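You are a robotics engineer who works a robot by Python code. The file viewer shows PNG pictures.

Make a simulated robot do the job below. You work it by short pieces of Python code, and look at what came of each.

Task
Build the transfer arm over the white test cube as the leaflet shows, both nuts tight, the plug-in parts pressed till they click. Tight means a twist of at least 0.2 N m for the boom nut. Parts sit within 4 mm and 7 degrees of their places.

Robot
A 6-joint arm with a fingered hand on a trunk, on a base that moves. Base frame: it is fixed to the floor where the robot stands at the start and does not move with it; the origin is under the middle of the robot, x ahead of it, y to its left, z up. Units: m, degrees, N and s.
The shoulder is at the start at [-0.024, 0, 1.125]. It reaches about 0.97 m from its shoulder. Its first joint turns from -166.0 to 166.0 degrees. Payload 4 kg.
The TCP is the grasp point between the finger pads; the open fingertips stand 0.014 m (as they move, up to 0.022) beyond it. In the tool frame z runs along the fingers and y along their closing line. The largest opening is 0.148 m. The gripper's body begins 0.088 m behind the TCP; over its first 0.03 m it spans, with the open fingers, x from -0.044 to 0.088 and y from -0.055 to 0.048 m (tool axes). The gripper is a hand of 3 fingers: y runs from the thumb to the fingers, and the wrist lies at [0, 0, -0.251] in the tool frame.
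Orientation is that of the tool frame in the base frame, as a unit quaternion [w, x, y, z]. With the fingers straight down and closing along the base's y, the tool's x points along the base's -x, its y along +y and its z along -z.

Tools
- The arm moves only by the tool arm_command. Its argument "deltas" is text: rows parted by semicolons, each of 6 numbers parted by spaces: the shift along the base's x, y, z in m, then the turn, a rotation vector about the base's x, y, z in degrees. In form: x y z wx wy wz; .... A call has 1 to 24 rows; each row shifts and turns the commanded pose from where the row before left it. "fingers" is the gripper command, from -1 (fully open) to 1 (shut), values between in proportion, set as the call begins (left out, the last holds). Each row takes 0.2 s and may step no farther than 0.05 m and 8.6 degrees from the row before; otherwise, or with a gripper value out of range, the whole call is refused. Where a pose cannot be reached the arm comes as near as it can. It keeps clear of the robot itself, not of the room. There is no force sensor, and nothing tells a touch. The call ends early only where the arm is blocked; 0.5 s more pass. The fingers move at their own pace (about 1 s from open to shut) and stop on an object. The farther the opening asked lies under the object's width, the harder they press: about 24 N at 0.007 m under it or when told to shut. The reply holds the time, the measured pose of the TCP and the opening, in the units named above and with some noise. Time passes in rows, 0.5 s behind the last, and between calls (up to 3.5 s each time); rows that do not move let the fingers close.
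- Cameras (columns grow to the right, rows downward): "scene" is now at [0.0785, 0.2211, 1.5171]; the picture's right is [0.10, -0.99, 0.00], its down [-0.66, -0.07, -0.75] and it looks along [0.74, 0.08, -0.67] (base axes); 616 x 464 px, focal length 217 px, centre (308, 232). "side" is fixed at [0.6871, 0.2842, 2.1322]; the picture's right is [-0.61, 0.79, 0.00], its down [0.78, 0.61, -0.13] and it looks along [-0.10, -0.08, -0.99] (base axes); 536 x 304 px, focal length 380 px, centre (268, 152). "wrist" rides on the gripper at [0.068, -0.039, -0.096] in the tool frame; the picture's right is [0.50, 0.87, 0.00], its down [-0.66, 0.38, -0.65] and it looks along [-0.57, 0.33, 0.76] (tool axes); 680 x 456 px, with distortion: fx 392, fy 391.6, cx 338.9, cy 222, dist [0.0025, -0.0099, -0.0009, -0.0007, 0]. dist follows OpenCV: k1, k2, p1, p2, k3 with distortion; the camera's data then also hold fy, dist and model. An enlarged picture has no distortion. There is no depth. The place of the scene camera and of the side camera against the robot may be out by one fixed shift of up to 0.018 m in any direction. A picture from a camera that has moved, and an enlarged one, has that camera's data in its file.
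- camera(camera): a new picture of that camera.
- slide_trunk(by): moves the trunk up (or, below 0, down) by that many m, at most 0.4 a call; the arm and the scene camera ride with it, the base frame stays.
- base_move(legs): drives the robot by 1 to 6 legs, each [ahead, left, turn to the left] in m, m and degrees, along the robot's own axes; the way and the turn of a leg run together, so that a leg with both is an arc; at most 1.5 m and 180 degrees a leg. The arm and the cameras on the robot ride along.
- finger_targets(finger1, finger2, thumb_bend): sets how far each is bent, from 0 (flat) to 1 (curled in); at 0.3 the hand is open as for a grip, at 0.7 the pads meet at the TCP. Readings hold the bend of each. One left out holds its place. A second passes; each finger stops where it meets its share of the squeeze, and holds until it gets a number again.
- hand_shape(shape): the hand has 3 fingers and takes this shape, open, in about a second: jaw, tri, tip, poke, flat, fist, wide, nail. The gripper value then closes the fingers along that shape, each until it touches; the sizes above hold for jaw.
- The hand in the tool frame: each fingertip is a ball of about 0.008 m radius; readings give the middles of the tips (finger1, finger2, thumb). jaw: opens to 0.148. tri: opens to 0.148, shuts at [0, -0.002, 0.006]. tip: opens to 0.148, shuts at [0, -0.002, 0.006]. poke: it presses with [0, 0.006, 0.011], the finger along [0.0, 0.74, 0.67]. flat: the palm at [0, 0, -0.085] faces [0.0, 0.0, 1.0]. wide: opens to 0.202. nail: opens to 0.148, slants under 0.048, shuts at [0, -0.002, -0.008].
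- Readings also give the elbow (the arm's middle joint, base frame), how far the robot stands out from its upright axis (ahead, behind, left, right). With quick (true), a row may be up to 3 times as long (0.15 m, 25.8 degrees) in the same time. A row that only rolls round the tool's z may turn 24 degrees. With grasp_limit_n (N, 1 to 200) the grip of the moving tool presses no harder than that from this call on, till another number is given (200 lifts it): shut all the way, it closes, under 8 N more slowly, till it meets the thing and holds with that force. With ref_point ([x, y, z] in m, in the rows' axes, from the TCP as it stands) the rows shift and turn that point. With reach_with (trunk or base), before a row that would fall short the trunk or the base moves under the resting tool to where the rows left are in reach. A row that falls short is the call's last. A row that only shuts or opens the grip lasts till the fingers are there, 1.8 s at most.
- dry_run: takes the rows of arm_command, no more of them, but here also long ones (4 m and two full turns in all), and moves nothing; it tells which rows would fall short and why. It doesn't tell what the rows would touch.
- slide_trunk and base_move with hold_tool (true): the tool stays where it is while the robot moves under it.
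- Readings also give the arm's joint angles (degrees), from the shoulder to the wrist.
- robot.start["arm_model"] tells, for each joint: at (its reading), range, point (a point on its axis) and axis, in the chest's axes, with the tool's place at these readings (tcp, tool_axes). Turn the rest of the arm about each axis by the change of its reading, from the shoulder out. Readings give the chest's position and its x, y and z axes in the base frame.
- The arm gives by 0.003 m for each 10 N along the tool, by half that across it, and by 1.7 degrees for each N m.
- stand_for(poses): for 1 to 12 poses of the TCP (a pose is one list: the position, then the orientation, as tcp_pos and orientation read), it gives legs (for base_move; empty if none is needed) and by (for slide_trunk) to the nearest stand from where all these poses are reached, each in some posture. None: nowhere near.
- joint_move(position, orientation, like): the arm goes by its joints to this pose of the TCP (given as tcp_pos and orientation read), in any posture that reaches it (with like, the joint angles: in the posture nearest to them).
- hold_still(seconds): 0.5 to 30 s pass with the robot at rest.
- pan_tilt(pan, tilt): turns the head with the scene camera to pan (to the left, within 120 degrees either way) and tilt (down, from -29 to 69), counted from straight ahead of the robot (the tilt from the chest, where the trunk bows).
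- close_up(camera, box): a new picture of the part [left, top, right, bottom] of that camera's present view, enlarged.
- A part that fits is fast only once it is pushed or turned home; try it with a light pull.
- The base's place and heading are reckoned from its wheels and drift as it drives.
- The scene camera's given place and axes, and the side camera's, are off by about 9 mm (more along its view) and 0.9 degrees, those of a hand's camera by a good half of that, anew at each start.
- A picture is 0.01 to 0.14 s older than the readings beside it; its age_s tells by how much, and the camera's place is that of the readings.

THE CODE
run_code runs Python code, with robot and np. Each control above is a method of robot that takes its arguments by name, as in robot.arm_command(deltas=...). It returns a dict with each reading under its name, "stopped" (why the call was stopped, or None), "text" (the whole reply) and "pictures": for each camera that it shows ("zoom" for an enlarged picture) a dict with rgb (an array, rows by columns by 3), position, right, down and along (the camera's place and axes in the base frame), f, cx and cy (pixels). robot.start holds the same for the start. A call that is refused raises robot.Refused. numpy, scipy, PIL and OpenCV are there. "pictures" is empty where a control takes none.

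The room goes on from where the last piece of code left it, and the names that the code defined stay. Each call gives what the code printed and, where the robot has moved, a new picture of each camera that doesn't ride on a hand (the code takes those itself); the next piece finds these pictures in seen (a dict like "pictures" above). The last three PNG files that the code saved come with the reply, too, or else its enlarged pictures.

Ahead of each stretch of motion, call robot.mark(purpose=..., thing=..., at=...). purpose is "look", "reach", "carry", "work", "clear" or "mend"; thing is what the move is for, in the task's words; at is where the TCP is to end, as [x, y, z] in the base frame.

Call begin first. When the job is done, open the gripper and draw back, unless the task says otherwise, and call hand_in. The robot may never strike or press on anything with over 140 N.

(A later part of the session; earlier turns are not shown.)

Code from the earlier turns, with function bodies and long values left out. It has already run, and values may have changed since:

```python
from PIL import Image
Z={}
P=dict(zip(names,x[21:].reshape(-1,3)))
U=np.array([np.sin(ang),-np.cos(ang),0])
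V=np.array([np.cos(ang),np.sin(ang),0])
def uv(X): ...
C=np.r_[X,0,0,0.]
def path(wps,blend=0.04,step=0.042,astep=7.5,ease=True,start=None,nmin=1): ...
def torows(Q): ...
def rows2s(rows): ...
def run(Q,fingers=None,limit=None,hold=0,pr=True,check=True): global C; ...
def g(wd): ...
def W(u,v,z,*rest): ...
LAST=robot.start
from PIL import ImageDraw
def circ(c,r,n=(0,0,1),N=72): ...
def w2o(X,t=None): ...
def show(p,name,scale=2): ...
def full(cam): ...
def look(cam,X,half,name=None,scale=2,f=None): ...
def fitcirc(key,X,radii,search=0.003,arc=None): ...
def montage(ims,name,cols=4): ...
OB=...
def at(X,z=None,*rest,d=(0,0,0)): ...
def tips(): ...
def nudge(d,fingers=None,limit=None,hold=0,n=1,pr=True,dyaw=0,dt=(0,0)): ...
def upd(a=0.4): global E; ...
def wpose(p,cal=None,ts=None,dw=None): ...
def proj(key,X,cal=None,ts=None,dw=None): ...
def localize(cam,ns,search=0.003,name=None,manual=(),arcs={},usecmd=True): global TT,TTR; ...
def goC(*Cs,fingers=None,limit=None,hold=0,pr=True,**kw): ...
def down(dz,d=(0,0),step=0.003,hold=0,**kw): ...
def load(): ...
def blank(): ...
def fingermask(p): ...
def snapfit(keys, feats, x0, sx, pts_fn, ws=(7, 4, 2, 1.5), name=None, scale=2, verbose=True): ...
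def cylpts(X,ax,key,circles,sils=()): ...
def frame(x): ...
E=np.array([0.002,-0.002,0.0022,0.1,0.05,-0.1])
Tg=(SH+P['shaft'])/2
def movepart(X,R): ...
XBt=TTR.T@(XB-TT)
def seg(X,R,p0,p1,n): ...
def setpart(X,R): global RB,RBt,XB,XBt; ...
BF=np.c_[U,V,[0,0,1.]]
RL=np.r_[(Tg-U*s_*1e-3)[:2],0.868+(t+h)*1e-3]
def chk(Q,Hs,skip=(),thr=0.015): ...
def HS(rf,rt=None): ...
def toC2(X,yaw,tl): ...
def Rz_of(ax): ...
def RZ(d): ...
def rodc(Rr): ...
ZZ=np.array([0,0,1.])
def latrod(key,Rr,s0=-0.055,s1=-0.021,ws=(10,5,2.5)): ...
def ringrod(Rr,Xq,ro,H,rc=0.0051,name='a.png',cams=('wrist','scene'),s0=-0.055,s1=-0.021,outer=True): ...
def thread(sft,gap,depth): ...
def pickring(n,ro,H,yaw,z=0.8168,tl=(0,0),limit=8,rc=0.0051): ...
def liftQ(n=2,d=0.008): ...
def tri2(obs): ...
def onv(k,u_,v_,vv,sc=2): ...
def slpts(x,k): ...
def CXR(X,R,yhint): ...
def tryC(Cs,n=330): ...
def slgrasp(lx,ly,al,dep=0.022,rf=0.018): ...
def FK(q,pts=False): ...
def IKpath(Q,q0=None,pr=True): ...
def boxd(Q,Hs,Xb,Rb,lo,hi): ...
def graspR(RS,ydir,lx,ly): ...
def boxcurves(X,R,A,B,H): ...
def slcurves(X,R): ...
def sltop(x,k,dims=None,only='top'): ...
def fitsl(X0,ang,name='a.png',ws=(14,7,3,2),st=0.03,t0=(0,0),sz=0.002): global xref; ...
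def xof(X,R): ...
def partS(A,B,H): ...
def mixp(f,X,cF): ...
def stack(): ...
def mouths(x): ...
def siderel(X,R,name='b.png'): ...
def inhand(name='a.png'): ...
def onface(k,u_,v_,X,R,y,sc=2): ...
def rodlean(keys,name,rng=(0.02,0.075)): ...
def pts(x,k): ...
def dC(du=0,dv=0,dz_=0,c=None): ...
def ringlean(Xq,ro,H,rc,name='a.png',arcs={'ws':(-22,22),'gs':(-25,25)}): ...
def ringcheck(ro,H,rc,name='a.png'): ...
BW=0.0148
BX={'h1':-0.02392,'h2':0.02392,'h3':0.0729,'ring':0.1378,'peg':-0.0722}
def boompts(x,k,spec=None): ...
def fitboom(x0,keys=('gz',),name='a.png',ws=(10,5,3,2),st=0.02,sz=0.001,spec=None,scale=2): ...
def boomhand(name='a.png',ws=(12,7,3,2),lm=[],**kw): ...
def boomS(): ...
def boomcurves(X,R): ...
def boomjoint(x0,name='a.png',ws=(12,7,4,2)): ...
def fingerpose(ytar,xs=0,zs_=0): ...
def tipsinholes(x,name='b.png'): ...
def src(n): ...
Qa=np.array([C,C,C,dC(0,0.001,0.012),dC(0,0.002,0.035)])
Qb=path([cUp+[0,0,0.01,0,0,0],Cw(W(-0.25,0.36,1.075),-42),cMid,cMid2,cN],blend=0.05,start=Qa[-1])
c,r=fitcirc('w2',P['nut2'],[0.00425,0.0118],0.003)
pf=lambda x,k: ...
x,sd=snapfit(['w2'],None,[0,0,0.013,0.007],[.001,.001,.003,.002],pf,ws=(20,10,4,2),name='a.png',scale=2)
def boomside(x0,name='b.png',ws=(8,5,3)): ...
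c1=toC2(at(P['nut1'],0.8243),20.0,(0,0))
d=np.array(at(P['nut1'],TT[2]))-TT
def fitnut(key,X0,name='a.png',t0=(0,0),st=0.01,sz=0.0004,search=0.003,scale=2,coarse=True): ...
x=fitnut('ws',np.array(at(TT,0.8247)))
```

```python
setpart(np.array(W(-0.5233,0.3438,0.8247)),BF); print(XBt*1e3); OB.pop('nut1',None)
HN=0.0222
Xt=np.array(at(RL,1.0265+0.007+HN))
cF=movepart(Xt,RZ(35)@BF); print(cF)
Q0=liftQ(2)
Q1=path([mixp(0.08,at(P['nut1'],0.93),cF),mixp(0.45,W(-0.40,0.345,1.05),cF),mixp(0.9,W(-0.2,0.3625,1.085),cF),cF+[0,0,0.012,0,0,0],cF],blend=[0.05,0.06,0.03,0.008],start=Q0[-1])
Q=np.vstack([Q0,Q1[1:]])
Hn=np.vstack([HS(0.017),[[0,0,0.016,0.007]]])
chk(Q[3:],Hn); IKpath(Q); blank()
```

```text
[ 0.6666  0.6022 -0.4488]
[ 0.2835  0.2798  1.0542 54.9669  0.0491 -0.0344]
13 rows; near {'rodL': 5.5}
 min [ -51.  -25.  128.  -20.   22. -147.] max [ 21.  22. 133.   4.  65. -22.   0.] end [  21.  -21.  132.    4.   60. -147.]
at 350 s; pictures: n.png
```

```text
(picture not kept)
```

```python
robot.mark(purpose='carry',thing='boom nut',at=list(map(float,cF[:3]+E[:3]-[0,0,0.012])))
run(Q); upd(); tips(); localize('wrist',[])
Xq=TT+TTR@XBt; print(uv(Xq-RL)*1e3)
Z['ws']=look('wrist',Xq-[0,0,0.018],0.028,'a.png',2); Z['gs']=look('scene',Xq-[0,0,0.02],0.03,'b.png',2); Z['gd']=look('side',Xq-[0,0,0.02],0.04,'c.png',2)
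```

```text
t=353.7 tcp [0.2854 0.2778 1.0578] err mm [ 1.89 -2.    3.56] yaw 55.06 (54.97) tilt [0.46 0.17] w 0.0197 stop None
E [ 2.67 -2.57  1.84] [0.06 0.13 0.16] last [ 2.68 -2.13  3.31]
tips r [16.2 17.5 16.8] z [5.1 5.4 6.5] centre [-0.71  0.01] R-8 8.84 bend [0.66, 0.65, 0.65]
 resid [ 0.  0. -0.  0.  0.  0.]
 true tcp uvz [-0.1567  0.364   1.0569] yaw 55.35 tilt [0.45 0.17] true-cmd [ 2.68 -2.32  2.68]
[-0.6564  0.6163 30.7226]
at 354 s; pictures: scene, side, a.png, b.png, c.png
```

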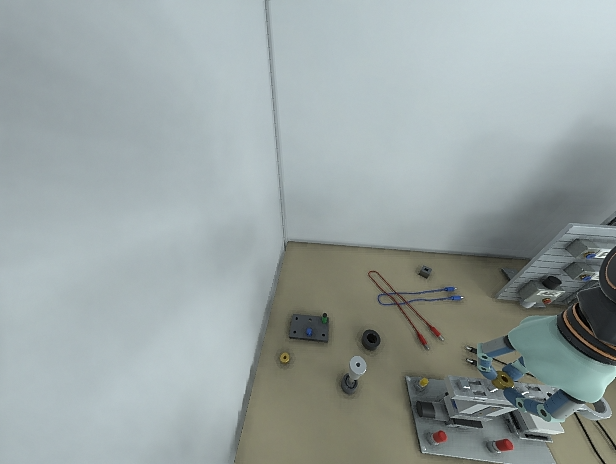

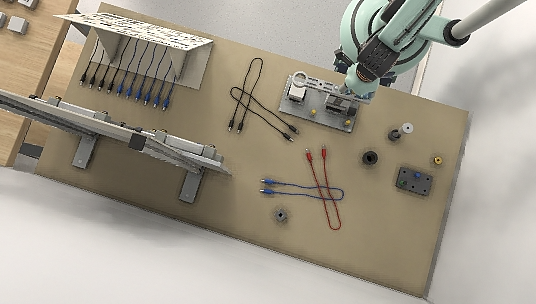

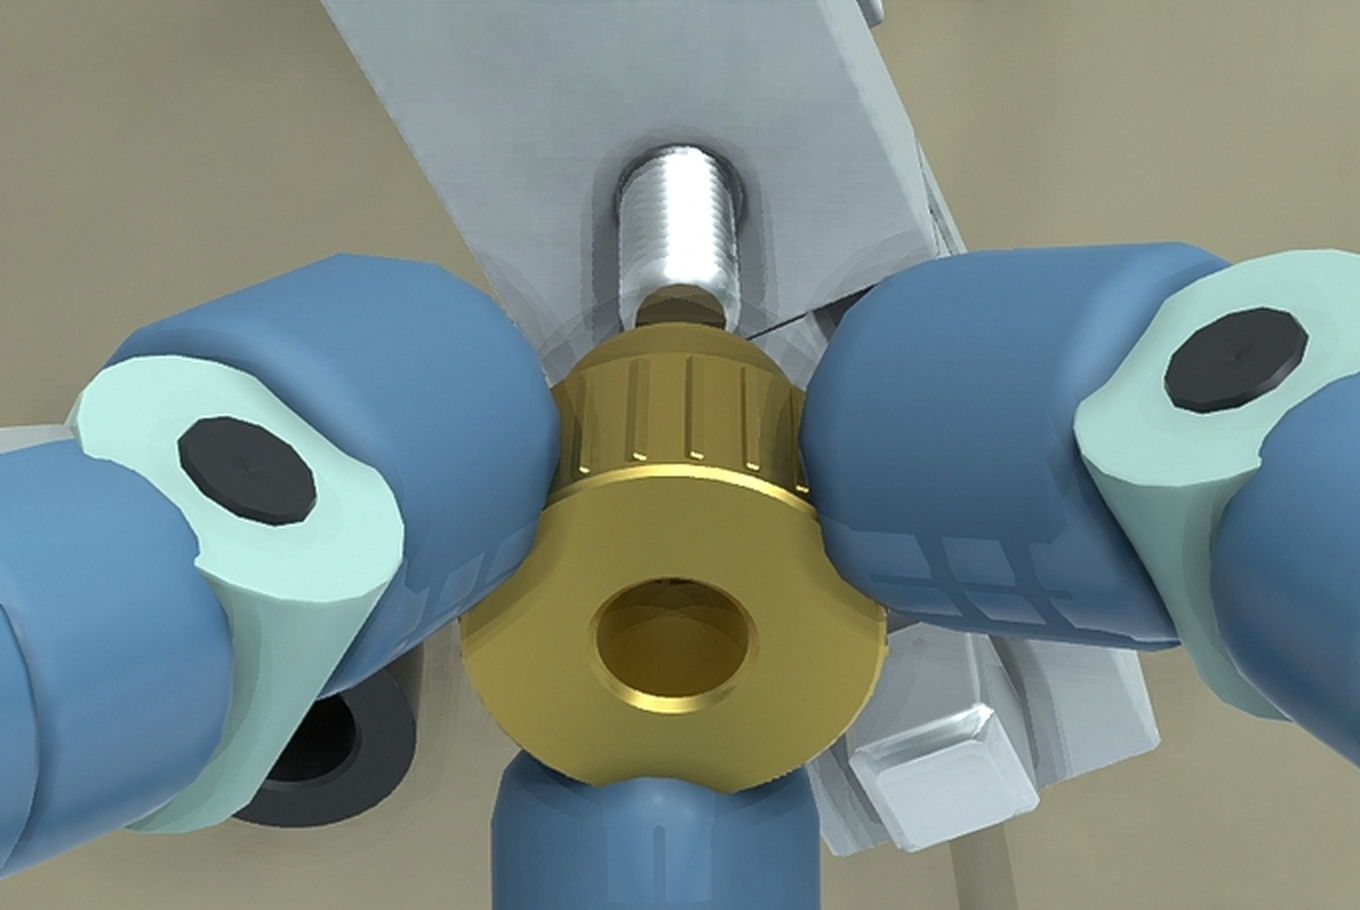

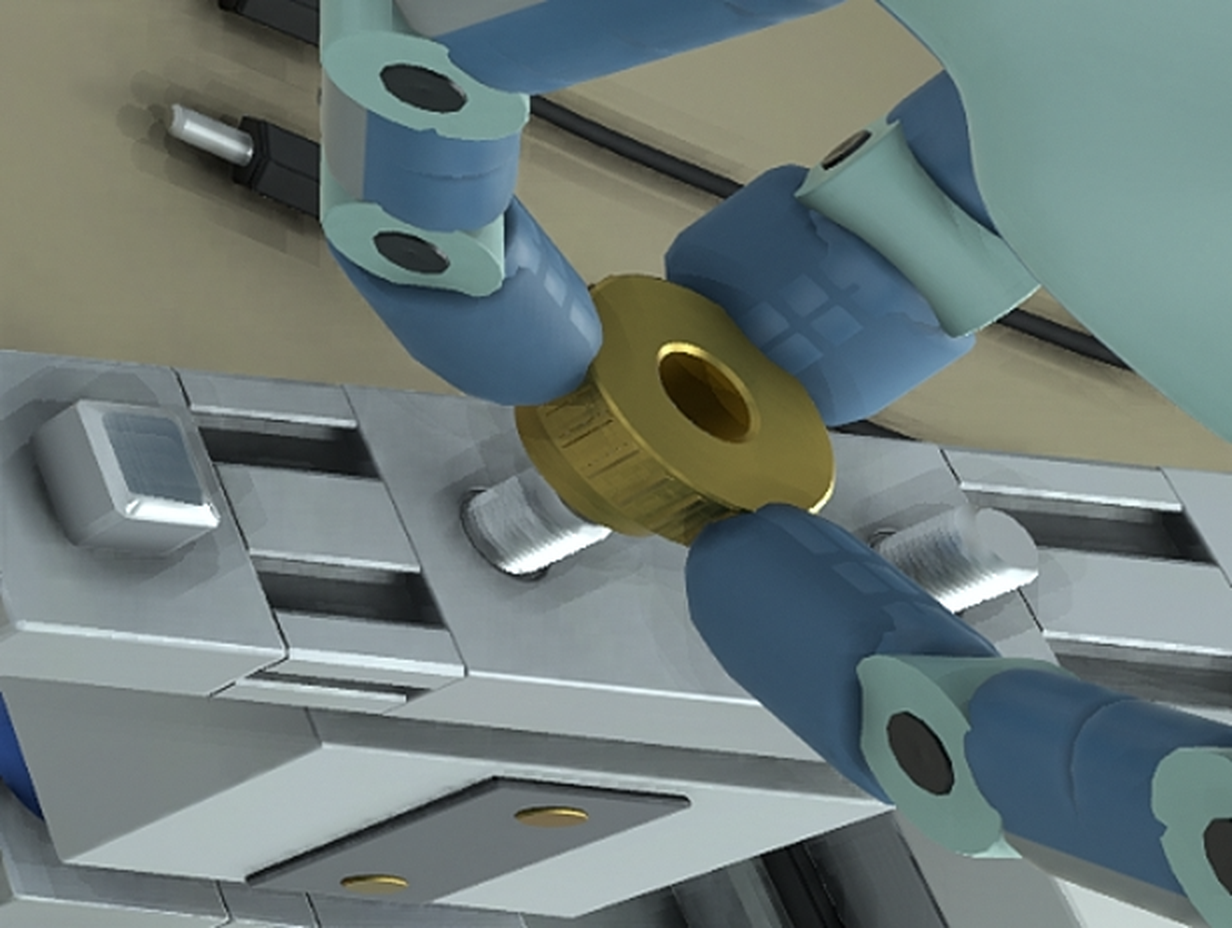

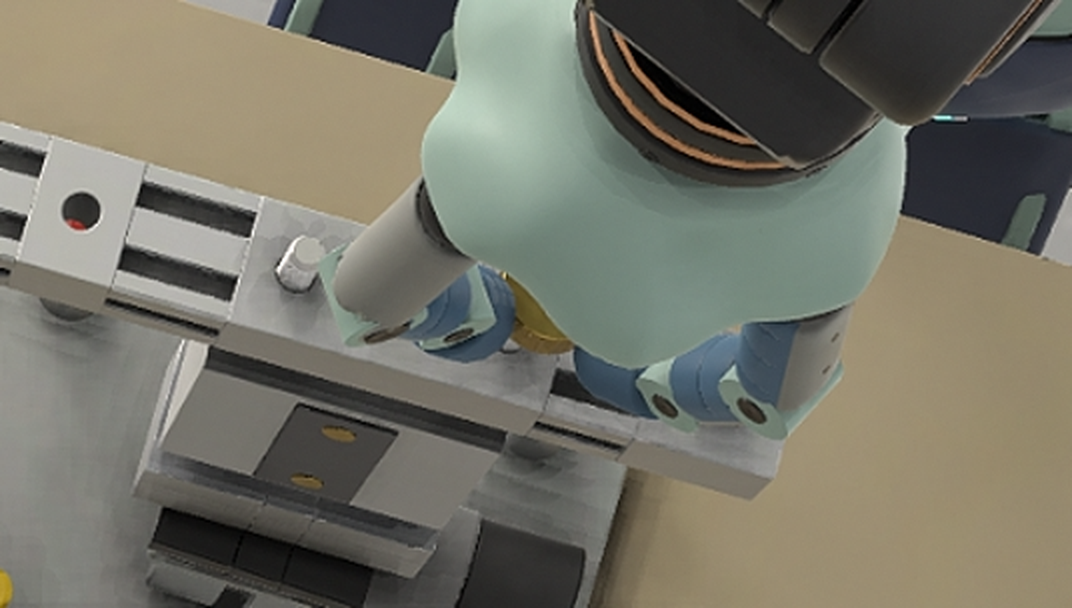

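```python
def nutrod(Rr,Xq,name='a.png',rod=(-0.013,-0.003),fresh=True,warc=40,sarc=(-25,60),neck=True):
    if fresh: Z['ws']=look('wrist',Xq-[0,0,0.016],0.028); Z['gs']=look('scene',Xq-[0,0,0.018],0.03)
    A_=[];B_=[];ims=[];out=[]
    for k in ('ws','gs'):
        Z[k]['_m']=fingermask(Z[k])
        d=Rr-wpose(Z[k])[0]; n=np.cross(ZZ,d); n/=np.linalg.norm(n)
        pr_=lambda x,kk: cylpts(Rr+n*x[0],ZZ,kk,[],[(rod[0],rod[1],0.0039+x[1])])
        xr,sd=snapfit([k],None,[0,0],[.002,.0002],pr_,ws=(14,7,3) if k=='ws' else (30,14,6),verbose=False)
        c,r=fitcirc(k,Xq,[0.00425,0.0118],0.003)
        pf=lambda x,kk: cylpts(c+x[0]*U+x[1]*V,ZZ,kk,[(0,0.00425,0,355)])
        x,sd=snapfit([k],None,[0,0],[.001,.001],pf,ws=(3,2),verbose=False); c2=c+x[0]*U+x[1]*V
        A_.append([n@U,n@V]); B_.append(n@(c2-Rr)-xr[0]); out.append(c2)
        print(k,'n',np.round(A_[-1],2),'rod lat %.2f r %.2f'%(xr[0]*1e3,3.9+xr[1]*1e3),'nut uv',np.round(uv(c2-Rr)*1e3,2),'rel %.2f'%(B_[-1]*1e3),np.round(np.array(r)*1e3,2))
        im=Image.fromarray(Z[k]['rgb']); dd=ImageDraw.Draw(im)
        L=pr_(xr,k)+pf(x,k)+cylpts(c2,ZZ,k,[(0,0.0119,0,355),(-0.011,0.012,-70,70),(-0.0222,0.0068,-70,70)])
        for q in np.vstack([proj(k,l) for l in L]): dd.ellipse([q[0]-1.,q[1]-1.,q[0]+.5,q[1]+.5],fill='red')
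        ims.append(im)
    montage(ims,name,2); s=np.linalg.lstsq(np.array(A_),np.array(B_),rcond=None)[0]; print('offset u,v mm',np.round(s*1e3,2)); return s
sft=nutrod(np.array(RL),Xq)
```

```text
ws n [-0.39 -0.92] rod lat 0.06 r 4.04 nut uv [-0.42  1.3  30.72] rel -1.10 [ 4.25 11.8 ]
gs n [-0.4   0.92] rod lat -0.23 r 3.96 nut uv [-1.57  2.03 30.72] rel 2.72 [ 4.17 11.76]
offset u,v mm [-2.06  2.06]
at 354 s; pictures: a.png
```

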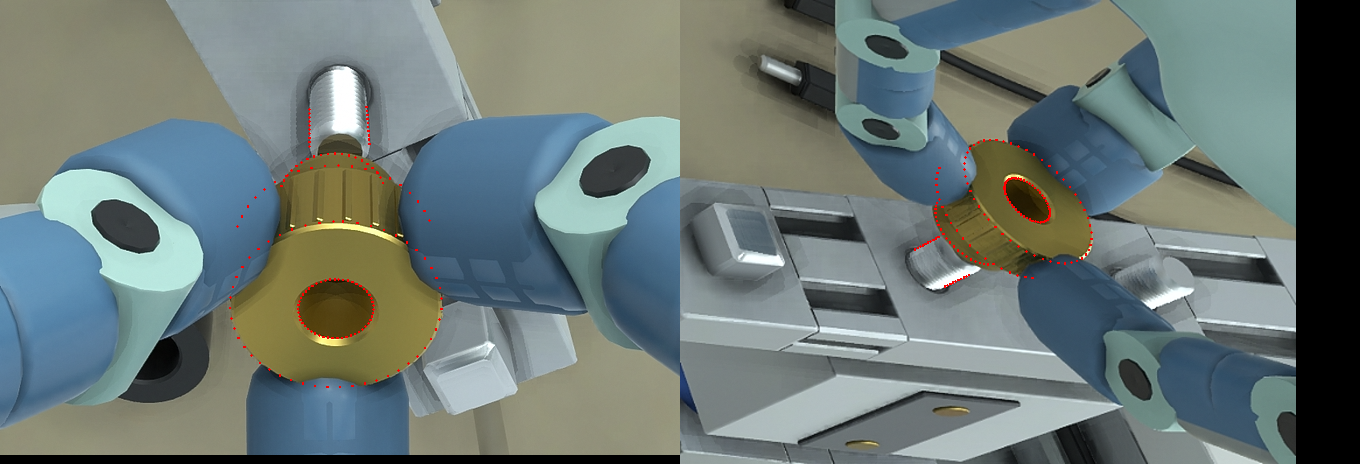

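```python
def nutjoint(Rr,Xq,name='a.png',rod=(-0.012,-0.003),warc=38,sarc=(-20,50),hole=True,fresh=False,ws=(10,6,3,2),st=0.02,s0=(0,0),neck=True):
    if fresh: Z['ws']=look('wrist',Xq-[0,0,0.016],0.028); Z['gs']=look('scene',Xq-[0,0,0.018],0.03)
    for k in ('ws','gs'): Z[k]['_m']=fingermask(Z[k])
    def pts(x,k):
        ax=ZZ+x[3]*U+x[4]*V; ax/=np.linalg.norm(ax); off=x[5:8] if k=='ws' else x[8:11]
        aa=(-warc,warc) if k=='ws' else sarc
        L=cylpts(x[:3]+off,ax,k,[(0,0.00425,0,355),(0,0.0118,*aa),(-0.011,0.012,*aa)]+([(-0.0222,0.0068,-30,30)] if neck and k=='ws' else []))
        if rod: L+=cylpts(Rr+off,ZZ,k,[],[(rod[0],rod[1],0.004)])
        if hole: L+=cylpts(Rr+off,ZZ,k,[(-0.0155,0.0046,-80,80)])
        return L
    x,sd=snapfit(['ws','gs'],None,np.r_[Xq+s0[0]*U+s0[1]*V,0,0,np.zeros(6)],[.003]*3+[st,st]+[.0008]*3+[.0005]*3,pts,ws=ws,name=name,scale=1.2)
    ax=ZZ+x[3]*U+x[4]*V
    print('top',np.round(uv(x[:3]-Rr)*1e3,2),'mouth',np.round(uv(x[:3]-ax*HN-Rr)*1e3,2),'lean',np.round(np.degrees(x[3:5]),2),'offs',np.round(uv(x[5:8])*1e3,2),np.round(uv(x[8:])*1e3,2),'sd',np.round(sd[:3]*1e3,2),np.round(np.degrees(sd[3:5]),2)); return x
x=nutjoint(np.array(RL),Xq,s0=(-0.0005,0.001))
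```

```text
snap n [116, 110] median px 0.28
top [-1.77  2.03 29.92] mouth [-2.06  1.55  7.72] lean [0.75 1.25] offs [ 0.67 -0.41 -0.14] [ 0.14 -0.12  0.92] sd [0.06 0.08 0.17] [0.47 0.72]
at 354 s; pictures: a.png
```

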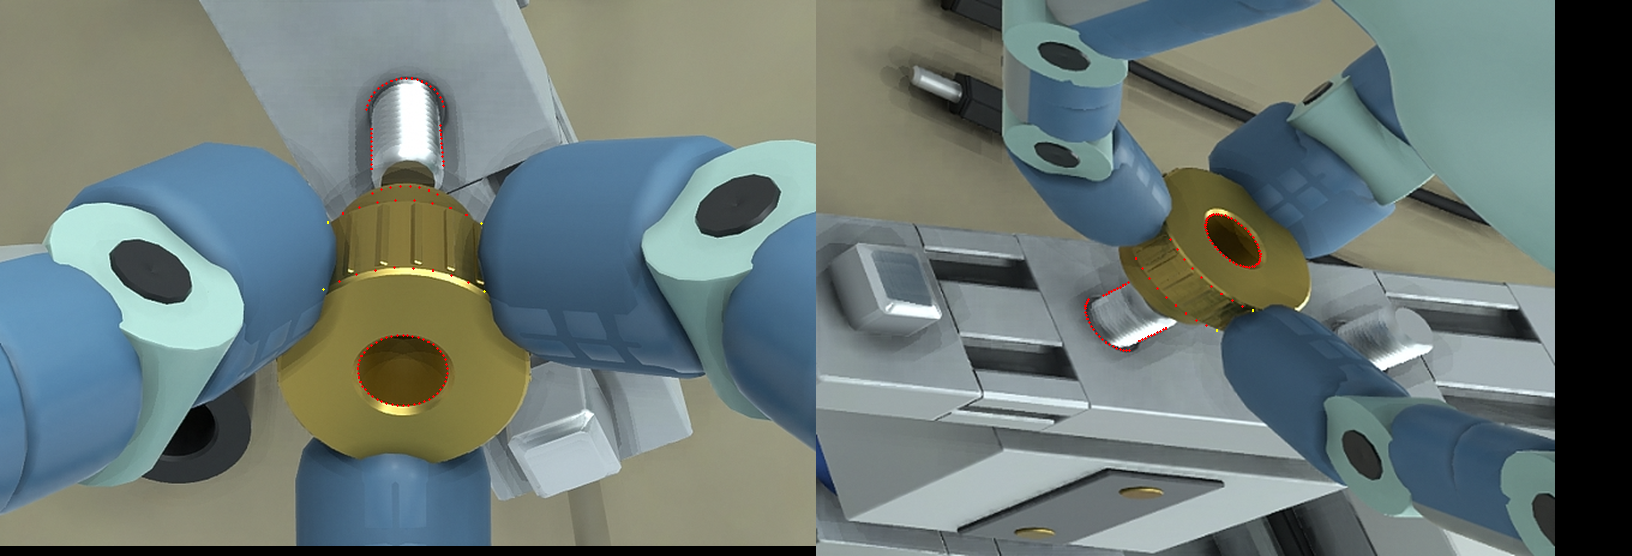

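```python
setpart(x[:3]+x[5:8],BF); print(XBt*1e3); CN0=C.copy()
def nutlook(Rr,name='a.png',**kw):
    localize('wrist',[]); Xq=TT+TTR@XBt
    Z['ws']=look('wrist',Xq-[0,0,0.012],0.028); Z['gs']=look('scene',Xq-[0,0,0.012],0.03)
    c,r=fitcirc('ws',Xq,[0.00425,0.0118],0.005); cs,rs=fitcirc('gs',Xq,[0.00425,0.0118],0.005)
    print('pred',np.round(uv(Xq-Rr)*1e3,2),'wrist',np.round(uv(c-Rr)*1e3,2),np.round(np.array(r)*1e3,2),'scene',np.round(uv(cs-Rr)*1e3,2),np.round(np.array(rs)*1e3,2))
    ims=[]
    for k in ('ws','gs'):
        im=Image.fromarray(Z[k]['rgb']); dd=ImageDraw.Draw(im)
        for q in np.vstack([proj(k,l) for l in cylpts(Xq,ZZ,k,[(0,0.00425,0,355),(0,0.0119,0,355)])]): dd.ellipse([q[0]-1.,q[1]-1.,q[0]+.5,q[1]+.5],fill='red')
        ims.append(im)
    montage(ims,name,2); return Xq
run(thread([-0.0019,0.00175],0.0077,0.003)); load(); tips(); Xq=nutlook(np.array(RL))
```

```text
[-0.4107  0.3852  0.4988]
t=355.0 tcp [0.2842 0.2749 1.0455] err mm [ 1.64 -2.47  1.94] yaw 55.01 (54.97) tilt [0.36 0.11] w 0.0197 stop None
z give mm -0.6 (~-2 N)
tips r [16.2 17.5 16.8] z [5.1 5.4 6.5] centre [-0.71  0.01] R-8 8.84 bend [0.66, 0.65, 0.65]
 resid [0. 0. 0. 0. 0. 0.]
 true tcp uvz [-0.1543  0.3617  1.045 ] yaw 55.29 tilt [0.36 0.11] true-cmd [ 2.34 -3.03  1.47]
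pred [ 1.35 -0.69 17.87] wrist [ 1.31 -0.69 17.87] [ 4.29 11.88] scene [ 1.25 -0.   17.87] [ 4.21 11.68]
at 355 s; pictures: scene, side, a.png
```

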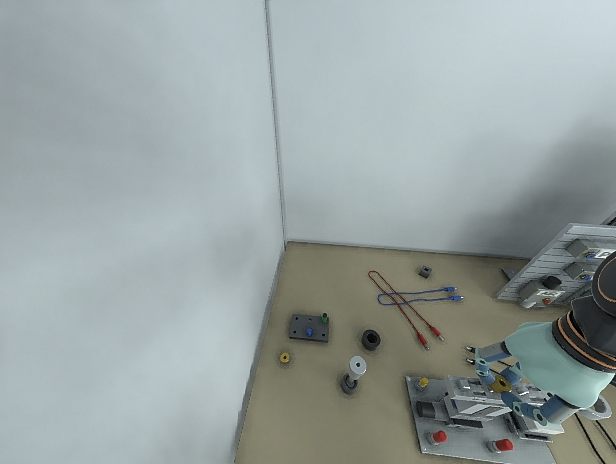

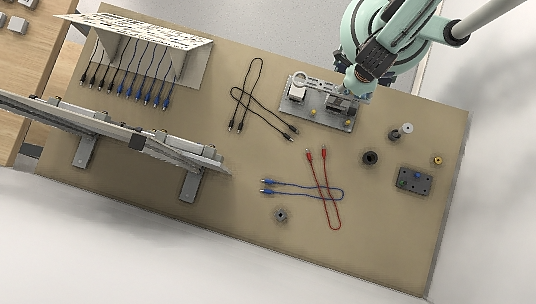

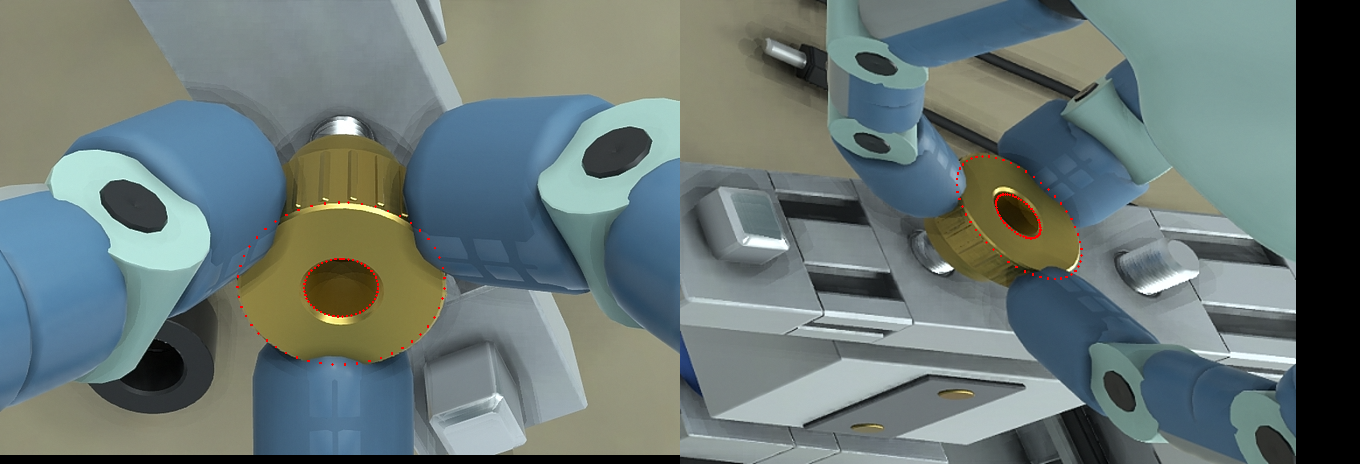

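```python
down(0.004,step=0.002); load(); tips(); Xq=nutlook(np.array(RL))
```

```text
t=355.7 tcp [0.2849 0.2746 1.0426] err mm [ 2.31 -2.8   3.1 ] yaw 55.12 (54.97) tilt [0.4  0.04] w 0.0199 stop None
z give mm -0.1 (~-0 N)
tips r [17.3 16.8 16.8] z [5.8 4.9 6.5] centre [0.32 0.16] R-8 8.96 bend [0.66, 0.66, 0.65]
 resid [0. 0. 0. 0. 0. 0.]
 true tcp uvz [-0.1544  0.3618  1.0413] yaw 55.41 tilt [0.4  0.04] true-cmd [ 2.45 -2.89  1.77]
pred [ 1.26 -0.54 14.17] wrist [ 1.65 -0.89 14.17] [ 4.33 12.08] scene [ 1.75 -0.17 14.17] [ 4.17 11.6 ]
at 356 s; pictures: scene, side, a.png
```

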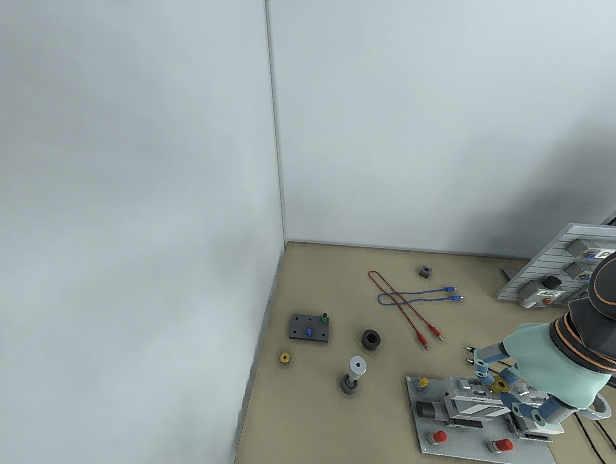

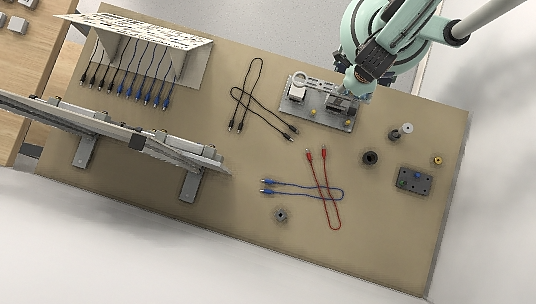

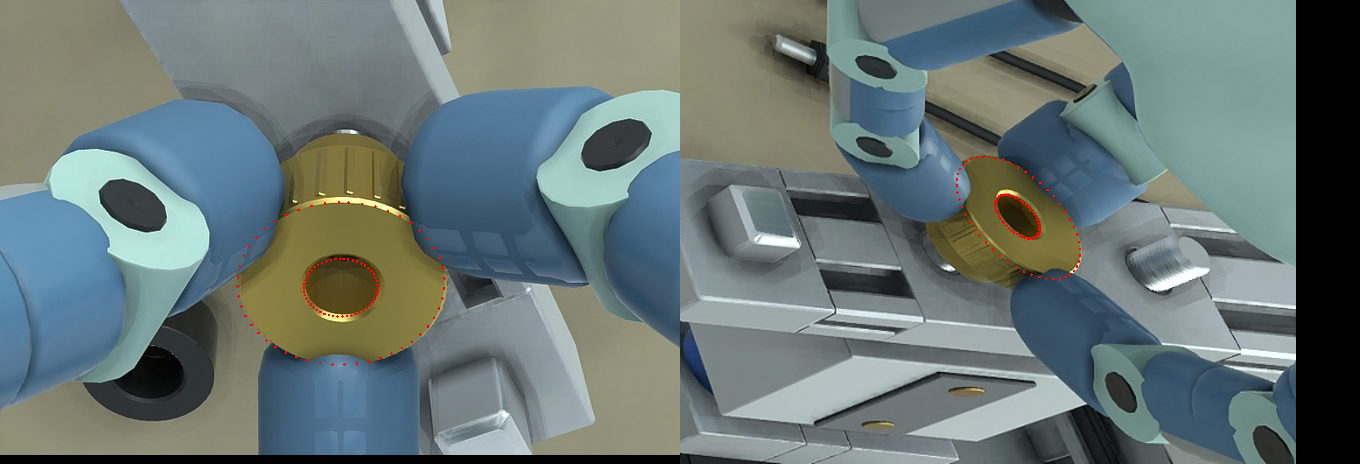

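```python
def nutz(Rr,Xq,name='a.png',warc=38,sarc=(-20,50),ws=(8,5,3,2),st=0.02,soff=(0.00014,-0.00012,0.00092),sl=0.002):
    for k in ('ws','gs'): Z[k]['_m']=fingermask(Z[k])
    so=W(*soff)
    def pts(x,k):
        ax=ZZ+x[3]*U+x[4]*V; ax/=np.linalg.norm(ax); off=x[5:8] if k=='ws' else so
        aa=(-warc,warc) if k=='ws' else sarc
        return cylpts(x[:3]+off,ax,k,[(0,0.00425,0,355),(0,0.0118,*aa),(-0.011,0.012,*aa)])
    x,sd=snapfit(['ws','gs'],None,np.r_[Xq,0,0,np.zeros(3)],[sl,sl,.003,st,st]+[.0007]*3,pts,ws=ws,name=name,scale=1.2)
    print('top',np.round(uv(x[:3]-Rr)*1e3,2),'lean',np.round(np.degrees(x[3:5]),2),'woff',np.round(uv(x[5:8])*1e3,2),'sd',np.round(sd[:3]*1e3,2),np.round(np.degrees(sd[3:5]),2),'in hand',np.round(TTR.T@(x[:3]+x[5:8]-TT)*1e3,2)); return x
x=nutz(np.array(RL),Xq)
Z['gd']=look('side',Xq-[0,0,0.012],0.04,'b.png',2)
```

```text
snap n [66, 69] median px 0.12
top [ 0.91 -0.4  14.14] lean [2.78 0.23] woff [ 0.8  -0.53  0.1 ] sd [0.39 0.4  0.7 ] [0.41 0.56] in hand [0.17 0.23 0.43]
at 356 s; pictures: a.png, b.png
```

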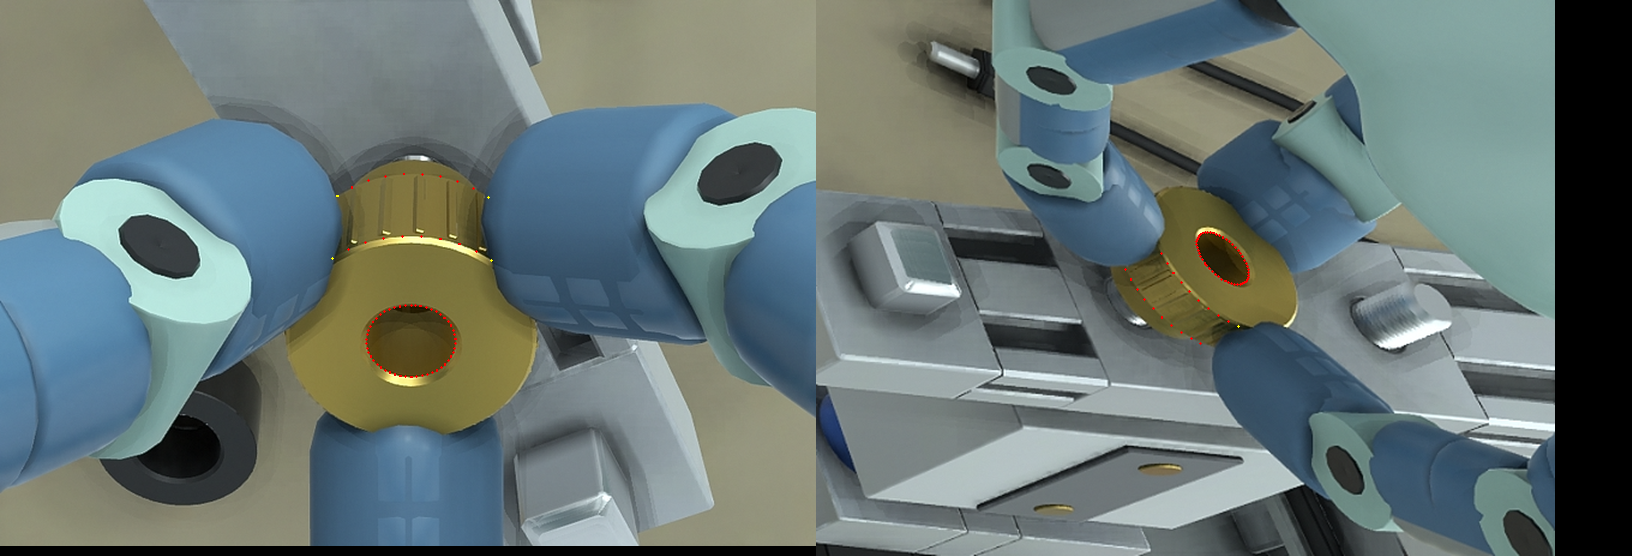

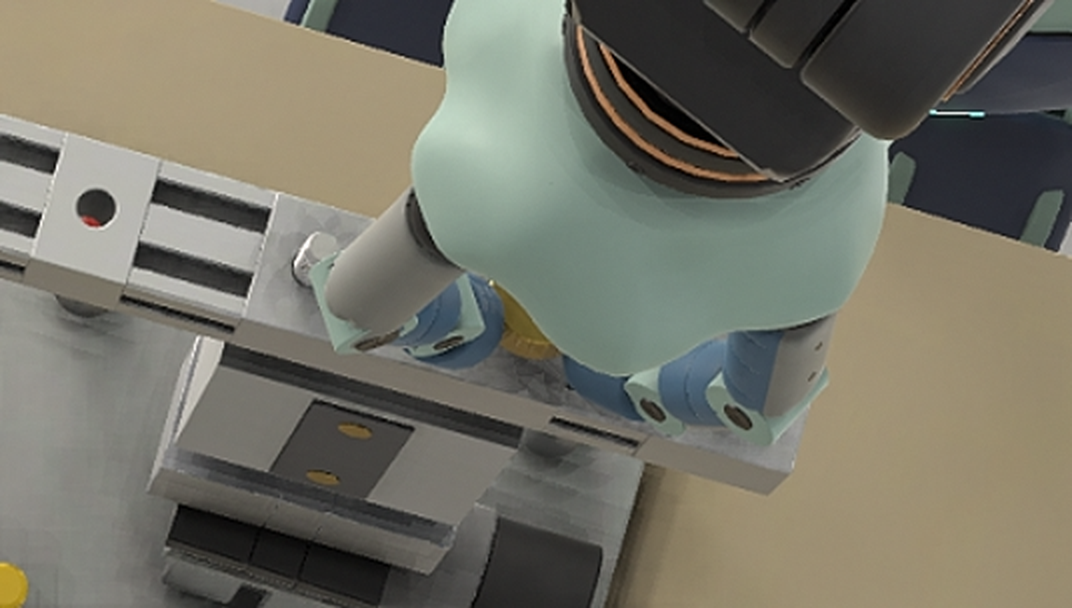

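```python
down(0.0035,d=(-0.0009,0.0003),step=0.002); load(); tips(); Xq=nutlook(np.array(RL),'b.png'); x=nutz(np.array(RL),Xq)
```

```text
t=356.4 tcp [0.2837 0.2755 1.0383] err mm [ 1.2  -2.78  2.29] yaw 55.05 (54.97) tilt [0.32 0.  ] w 0.0199 stop None
z give mm 0.1 (~0 N)
tips r [17.3 16.8 16.8] z [5.8 4.9 6.5] centre [0.32 0.16] R-8 8.96 bend [0.66, 0.66, 0.65]
 resid [0. 0. 0. 0. 0. 0.]
 true tcp uvz [-0.1551  0.362   1.0379] yaw 55.33 tilt [0.32 0.01] true-cmd [ 2.4  -3.1   1.89]
pred [ 0.54 -0.36 10.79] wrist [ 0.42 -0.65 10.79] [ 4.33 11.92] scene [ 0.97 -0.26 10.79] [ 4.25 11.8 ]
 snap n [66, 69] median px 0.22
top [ 0.16 -0.51 10.8 ] lean [ 0.31 -0.65] woff [ 0.64 -0.32  0.53] sd [0.54 0.56 0.97] [0.43 0.63] in hand [ 0.12  0.43 -0.05]
at 356 s; pictures: scene, side, b.png, a.png
```

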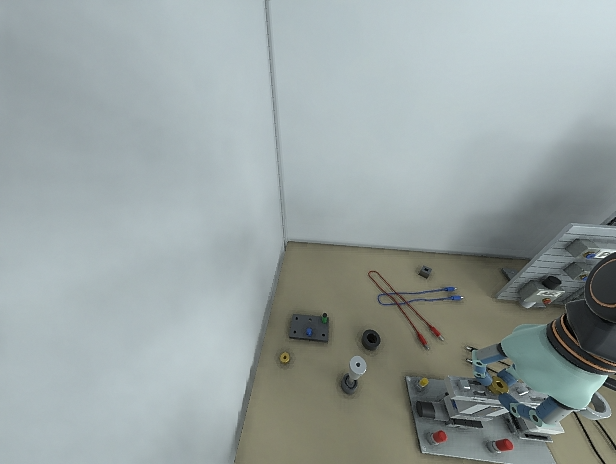

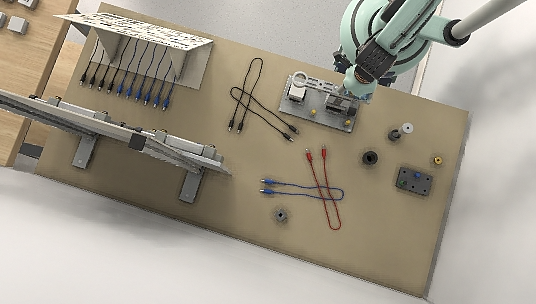

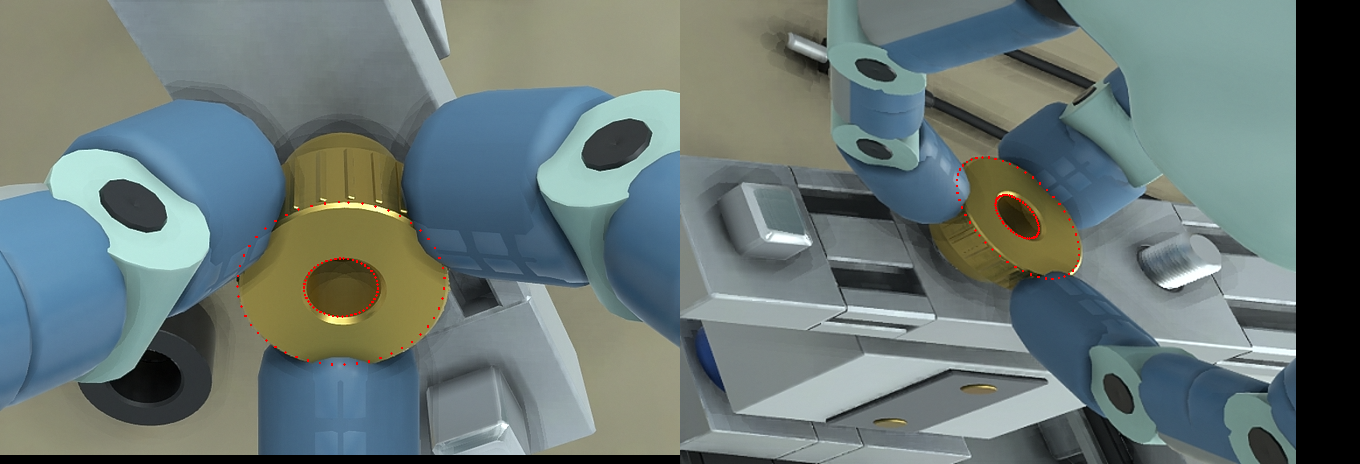

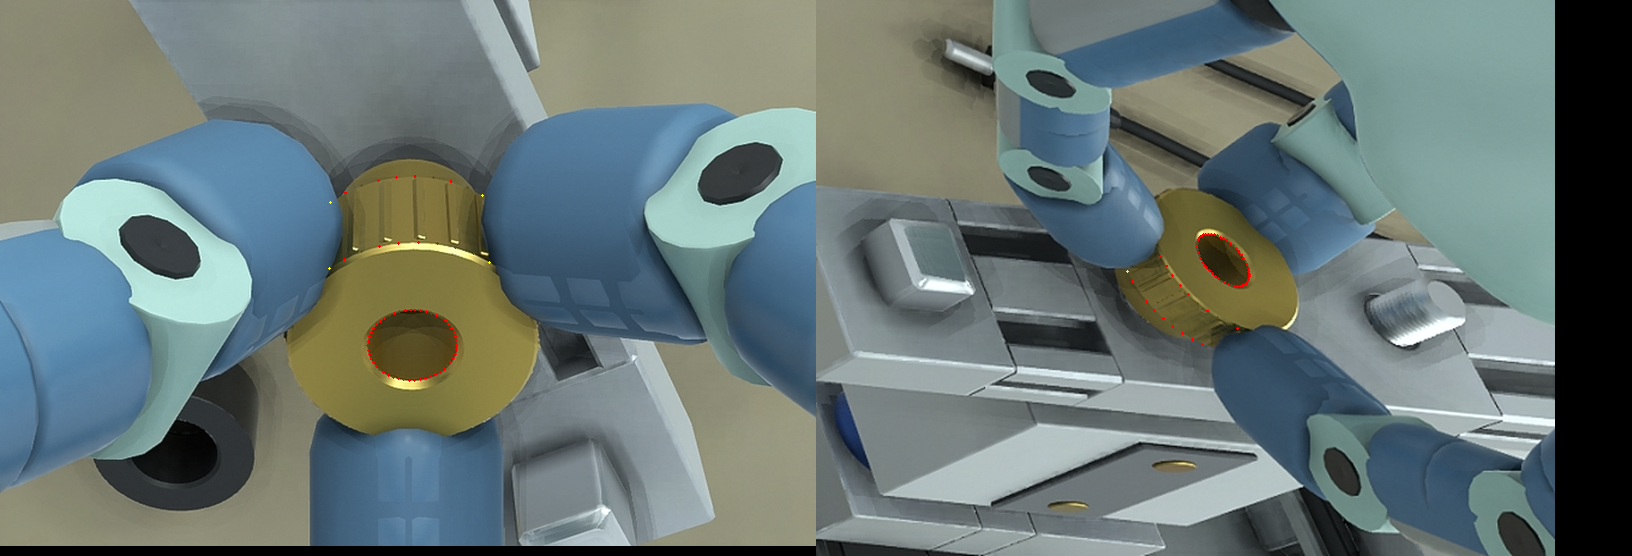

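```python
down(0.0016,d=(-0.0002,0.0003),step=0.002); load(); tips(); Xq=nutlook(np.array(RL),'b.png'); x=nutz(np.array(RL),Xq)
```

```text
t=356.8 tcp [0.2838 0.2755 1.038 ] err mm [ 1.07 -3.08  3.59] yaw 55.06 (54.97) tilt [ 0.32 -0.05] w 0.0199 stop None
z give mm 1.3 (~4 N)
tips r [17.3 16.8 15.6] z [5.8 4.9 6.1] centre [0.33 0.98] R-8 8.58 bend [0.66, 0.65, 0.65]
 resid [-0.  0.  0.  0.  0.  0.]
 true tcp uvz [-0.1552  0.3622  1.037 ] yaw 55.35 tilt [ 0.32 -0.05] true-cmd [ 2.3  -3.27  2.6 ]
pred [ 0.46 -0.21  9.9 ] wrist [-0.18 -0.37  9.9 ] [ 4.33 12.04] scene [1.19 0.08 9.9 ] [ 4.29 11.84]
 snap n [67, 69] median px 0.21
top [-0.09 -0.37 10.54] lean [ 0.19 -0.59] woff [ 0.53 -0.27  0.16] sd [0.4  0.42 0.72] [0.41 0.61] in hand [-0.07  0.65 -0.3 ]
at 357 s; pictures: scene, side, b.png, a.png
```

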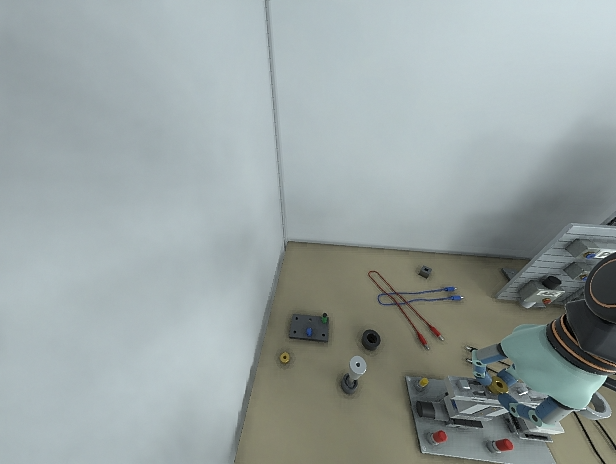

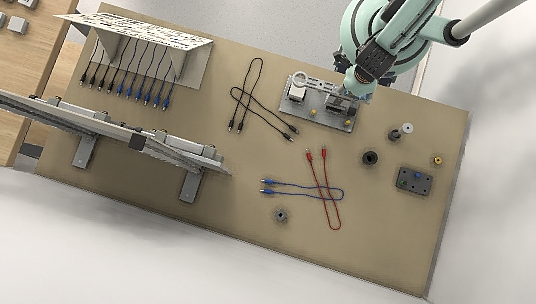

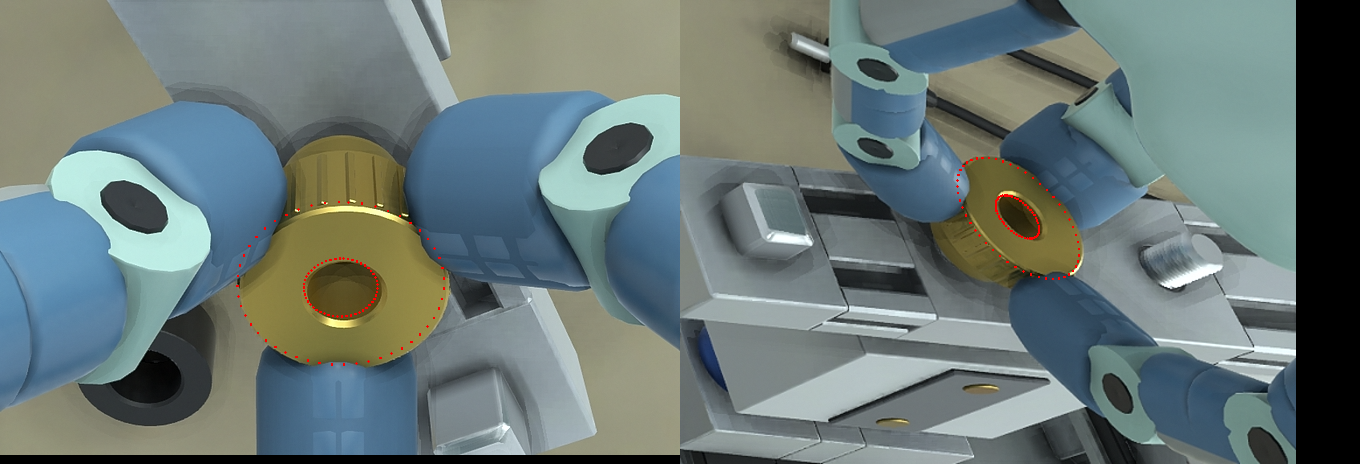

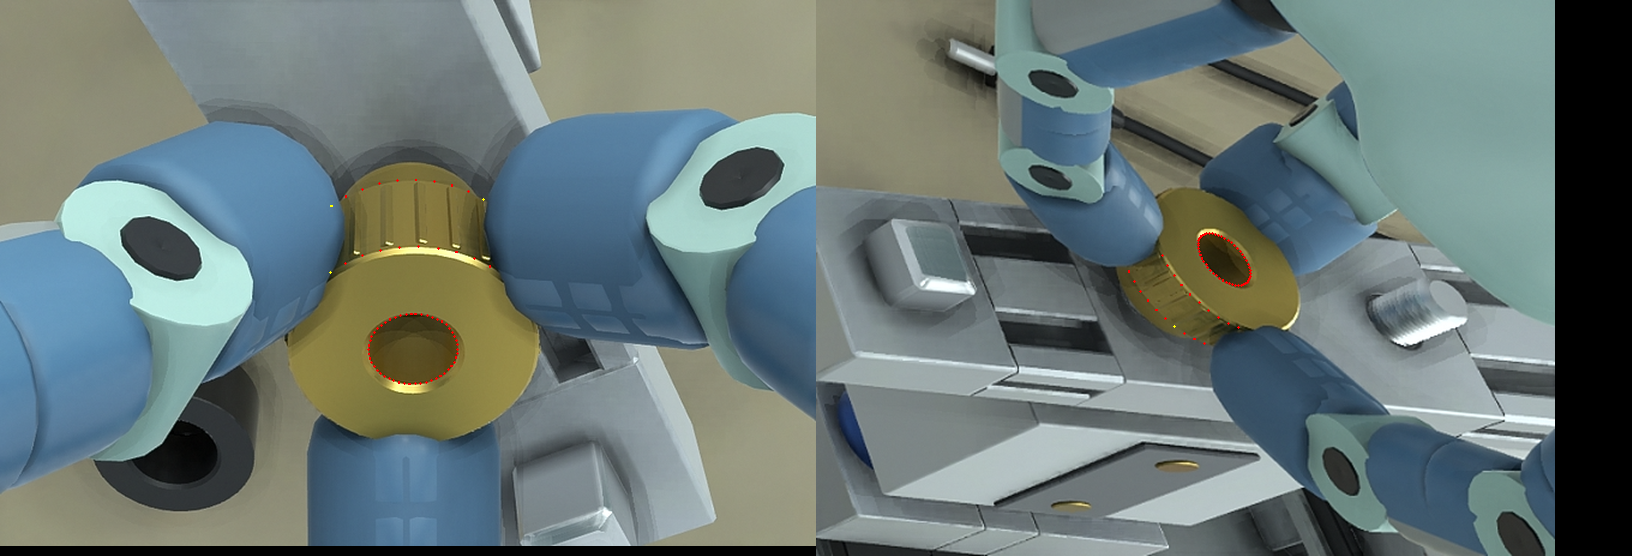

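```python
def rollQ(d,step=20,dz=0.,c=None):
    c=C if c is None else c; n=int(np.ceil(abs(d)/step)); return np.array([c+np.r_[0,0,dz,d,0,0]*i/n for i in range(n+1)])
print(LAST["joints allow a turn about the tool's z of"], LAST['joint angles'])
Q=rollQ(-120); print(robot.dry_run(deltas=rows2s(torows(rollQ(-320))))['text'][:300]); print(np.round(torows(Q)[0],3))
robot.mark(purpose='work',thing='boom nut',at=list(map(float,C[:3]+E[:3]-[0,0,0.004])))
run(Q); load(); tips(); Xq=nutlook(np.array(RL),'b.png'); x=nutz(np.array(RL),Xq)
```

```text
[320.0, -20.0] [20.9, -19.5, 0.0, 134.1, 4.4, 56.4, -147.7]
every row is in reach
fingertips at the last pose, as now bent (base frame): [[0.278, 0.26, 1.03], [0.275, 0.29, 1.03], [0.301, 0.277, 1.029]]
[  0.      0.      0.      0.012   0.017 -20.   ]
t=358.4 tcp [0.284  0.2758 1.0373] err mm [ 1.27 -2.82  2.88] yaw -64.79 (-65.03) tilt [-0.06 -0.34] w 0.0203 stop None
z give mm 0.8 (~3 N)
tips r [17.3 16.8 15.6] z [5.8 4.9 6.1] centre [0.33 0.98] R-8 8.58 bend [0.66, 0.65, 0.65]
 resid [-0. -0.  0.  0.  0.  0.]
 true tcp uvz [-0.1555  0.362   1.0368] yaw -64.50 tilt [-0.06 -0.34] true-cmd [ 2.01 -3.05  2.31]
pred [ 1.09 -0.1   9.61] wrist [1.19 0.64 9.61] [ 4.33 12.08] scene [1.99 0.19 9.61] [ 4.29 12.  ]
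 snap n [66, 67] median px 0.23
top [ 0.7  -0.21 10.23] lean [-0.22 -0.34] woff [-0.06  0.43  0.18] sd [0.48 0.49 0.85] [0.56 0.69] in hand [ 0.01  0.75 -0.3 ]
at 358 s; pictures: scene, side, b.png, a.png
```

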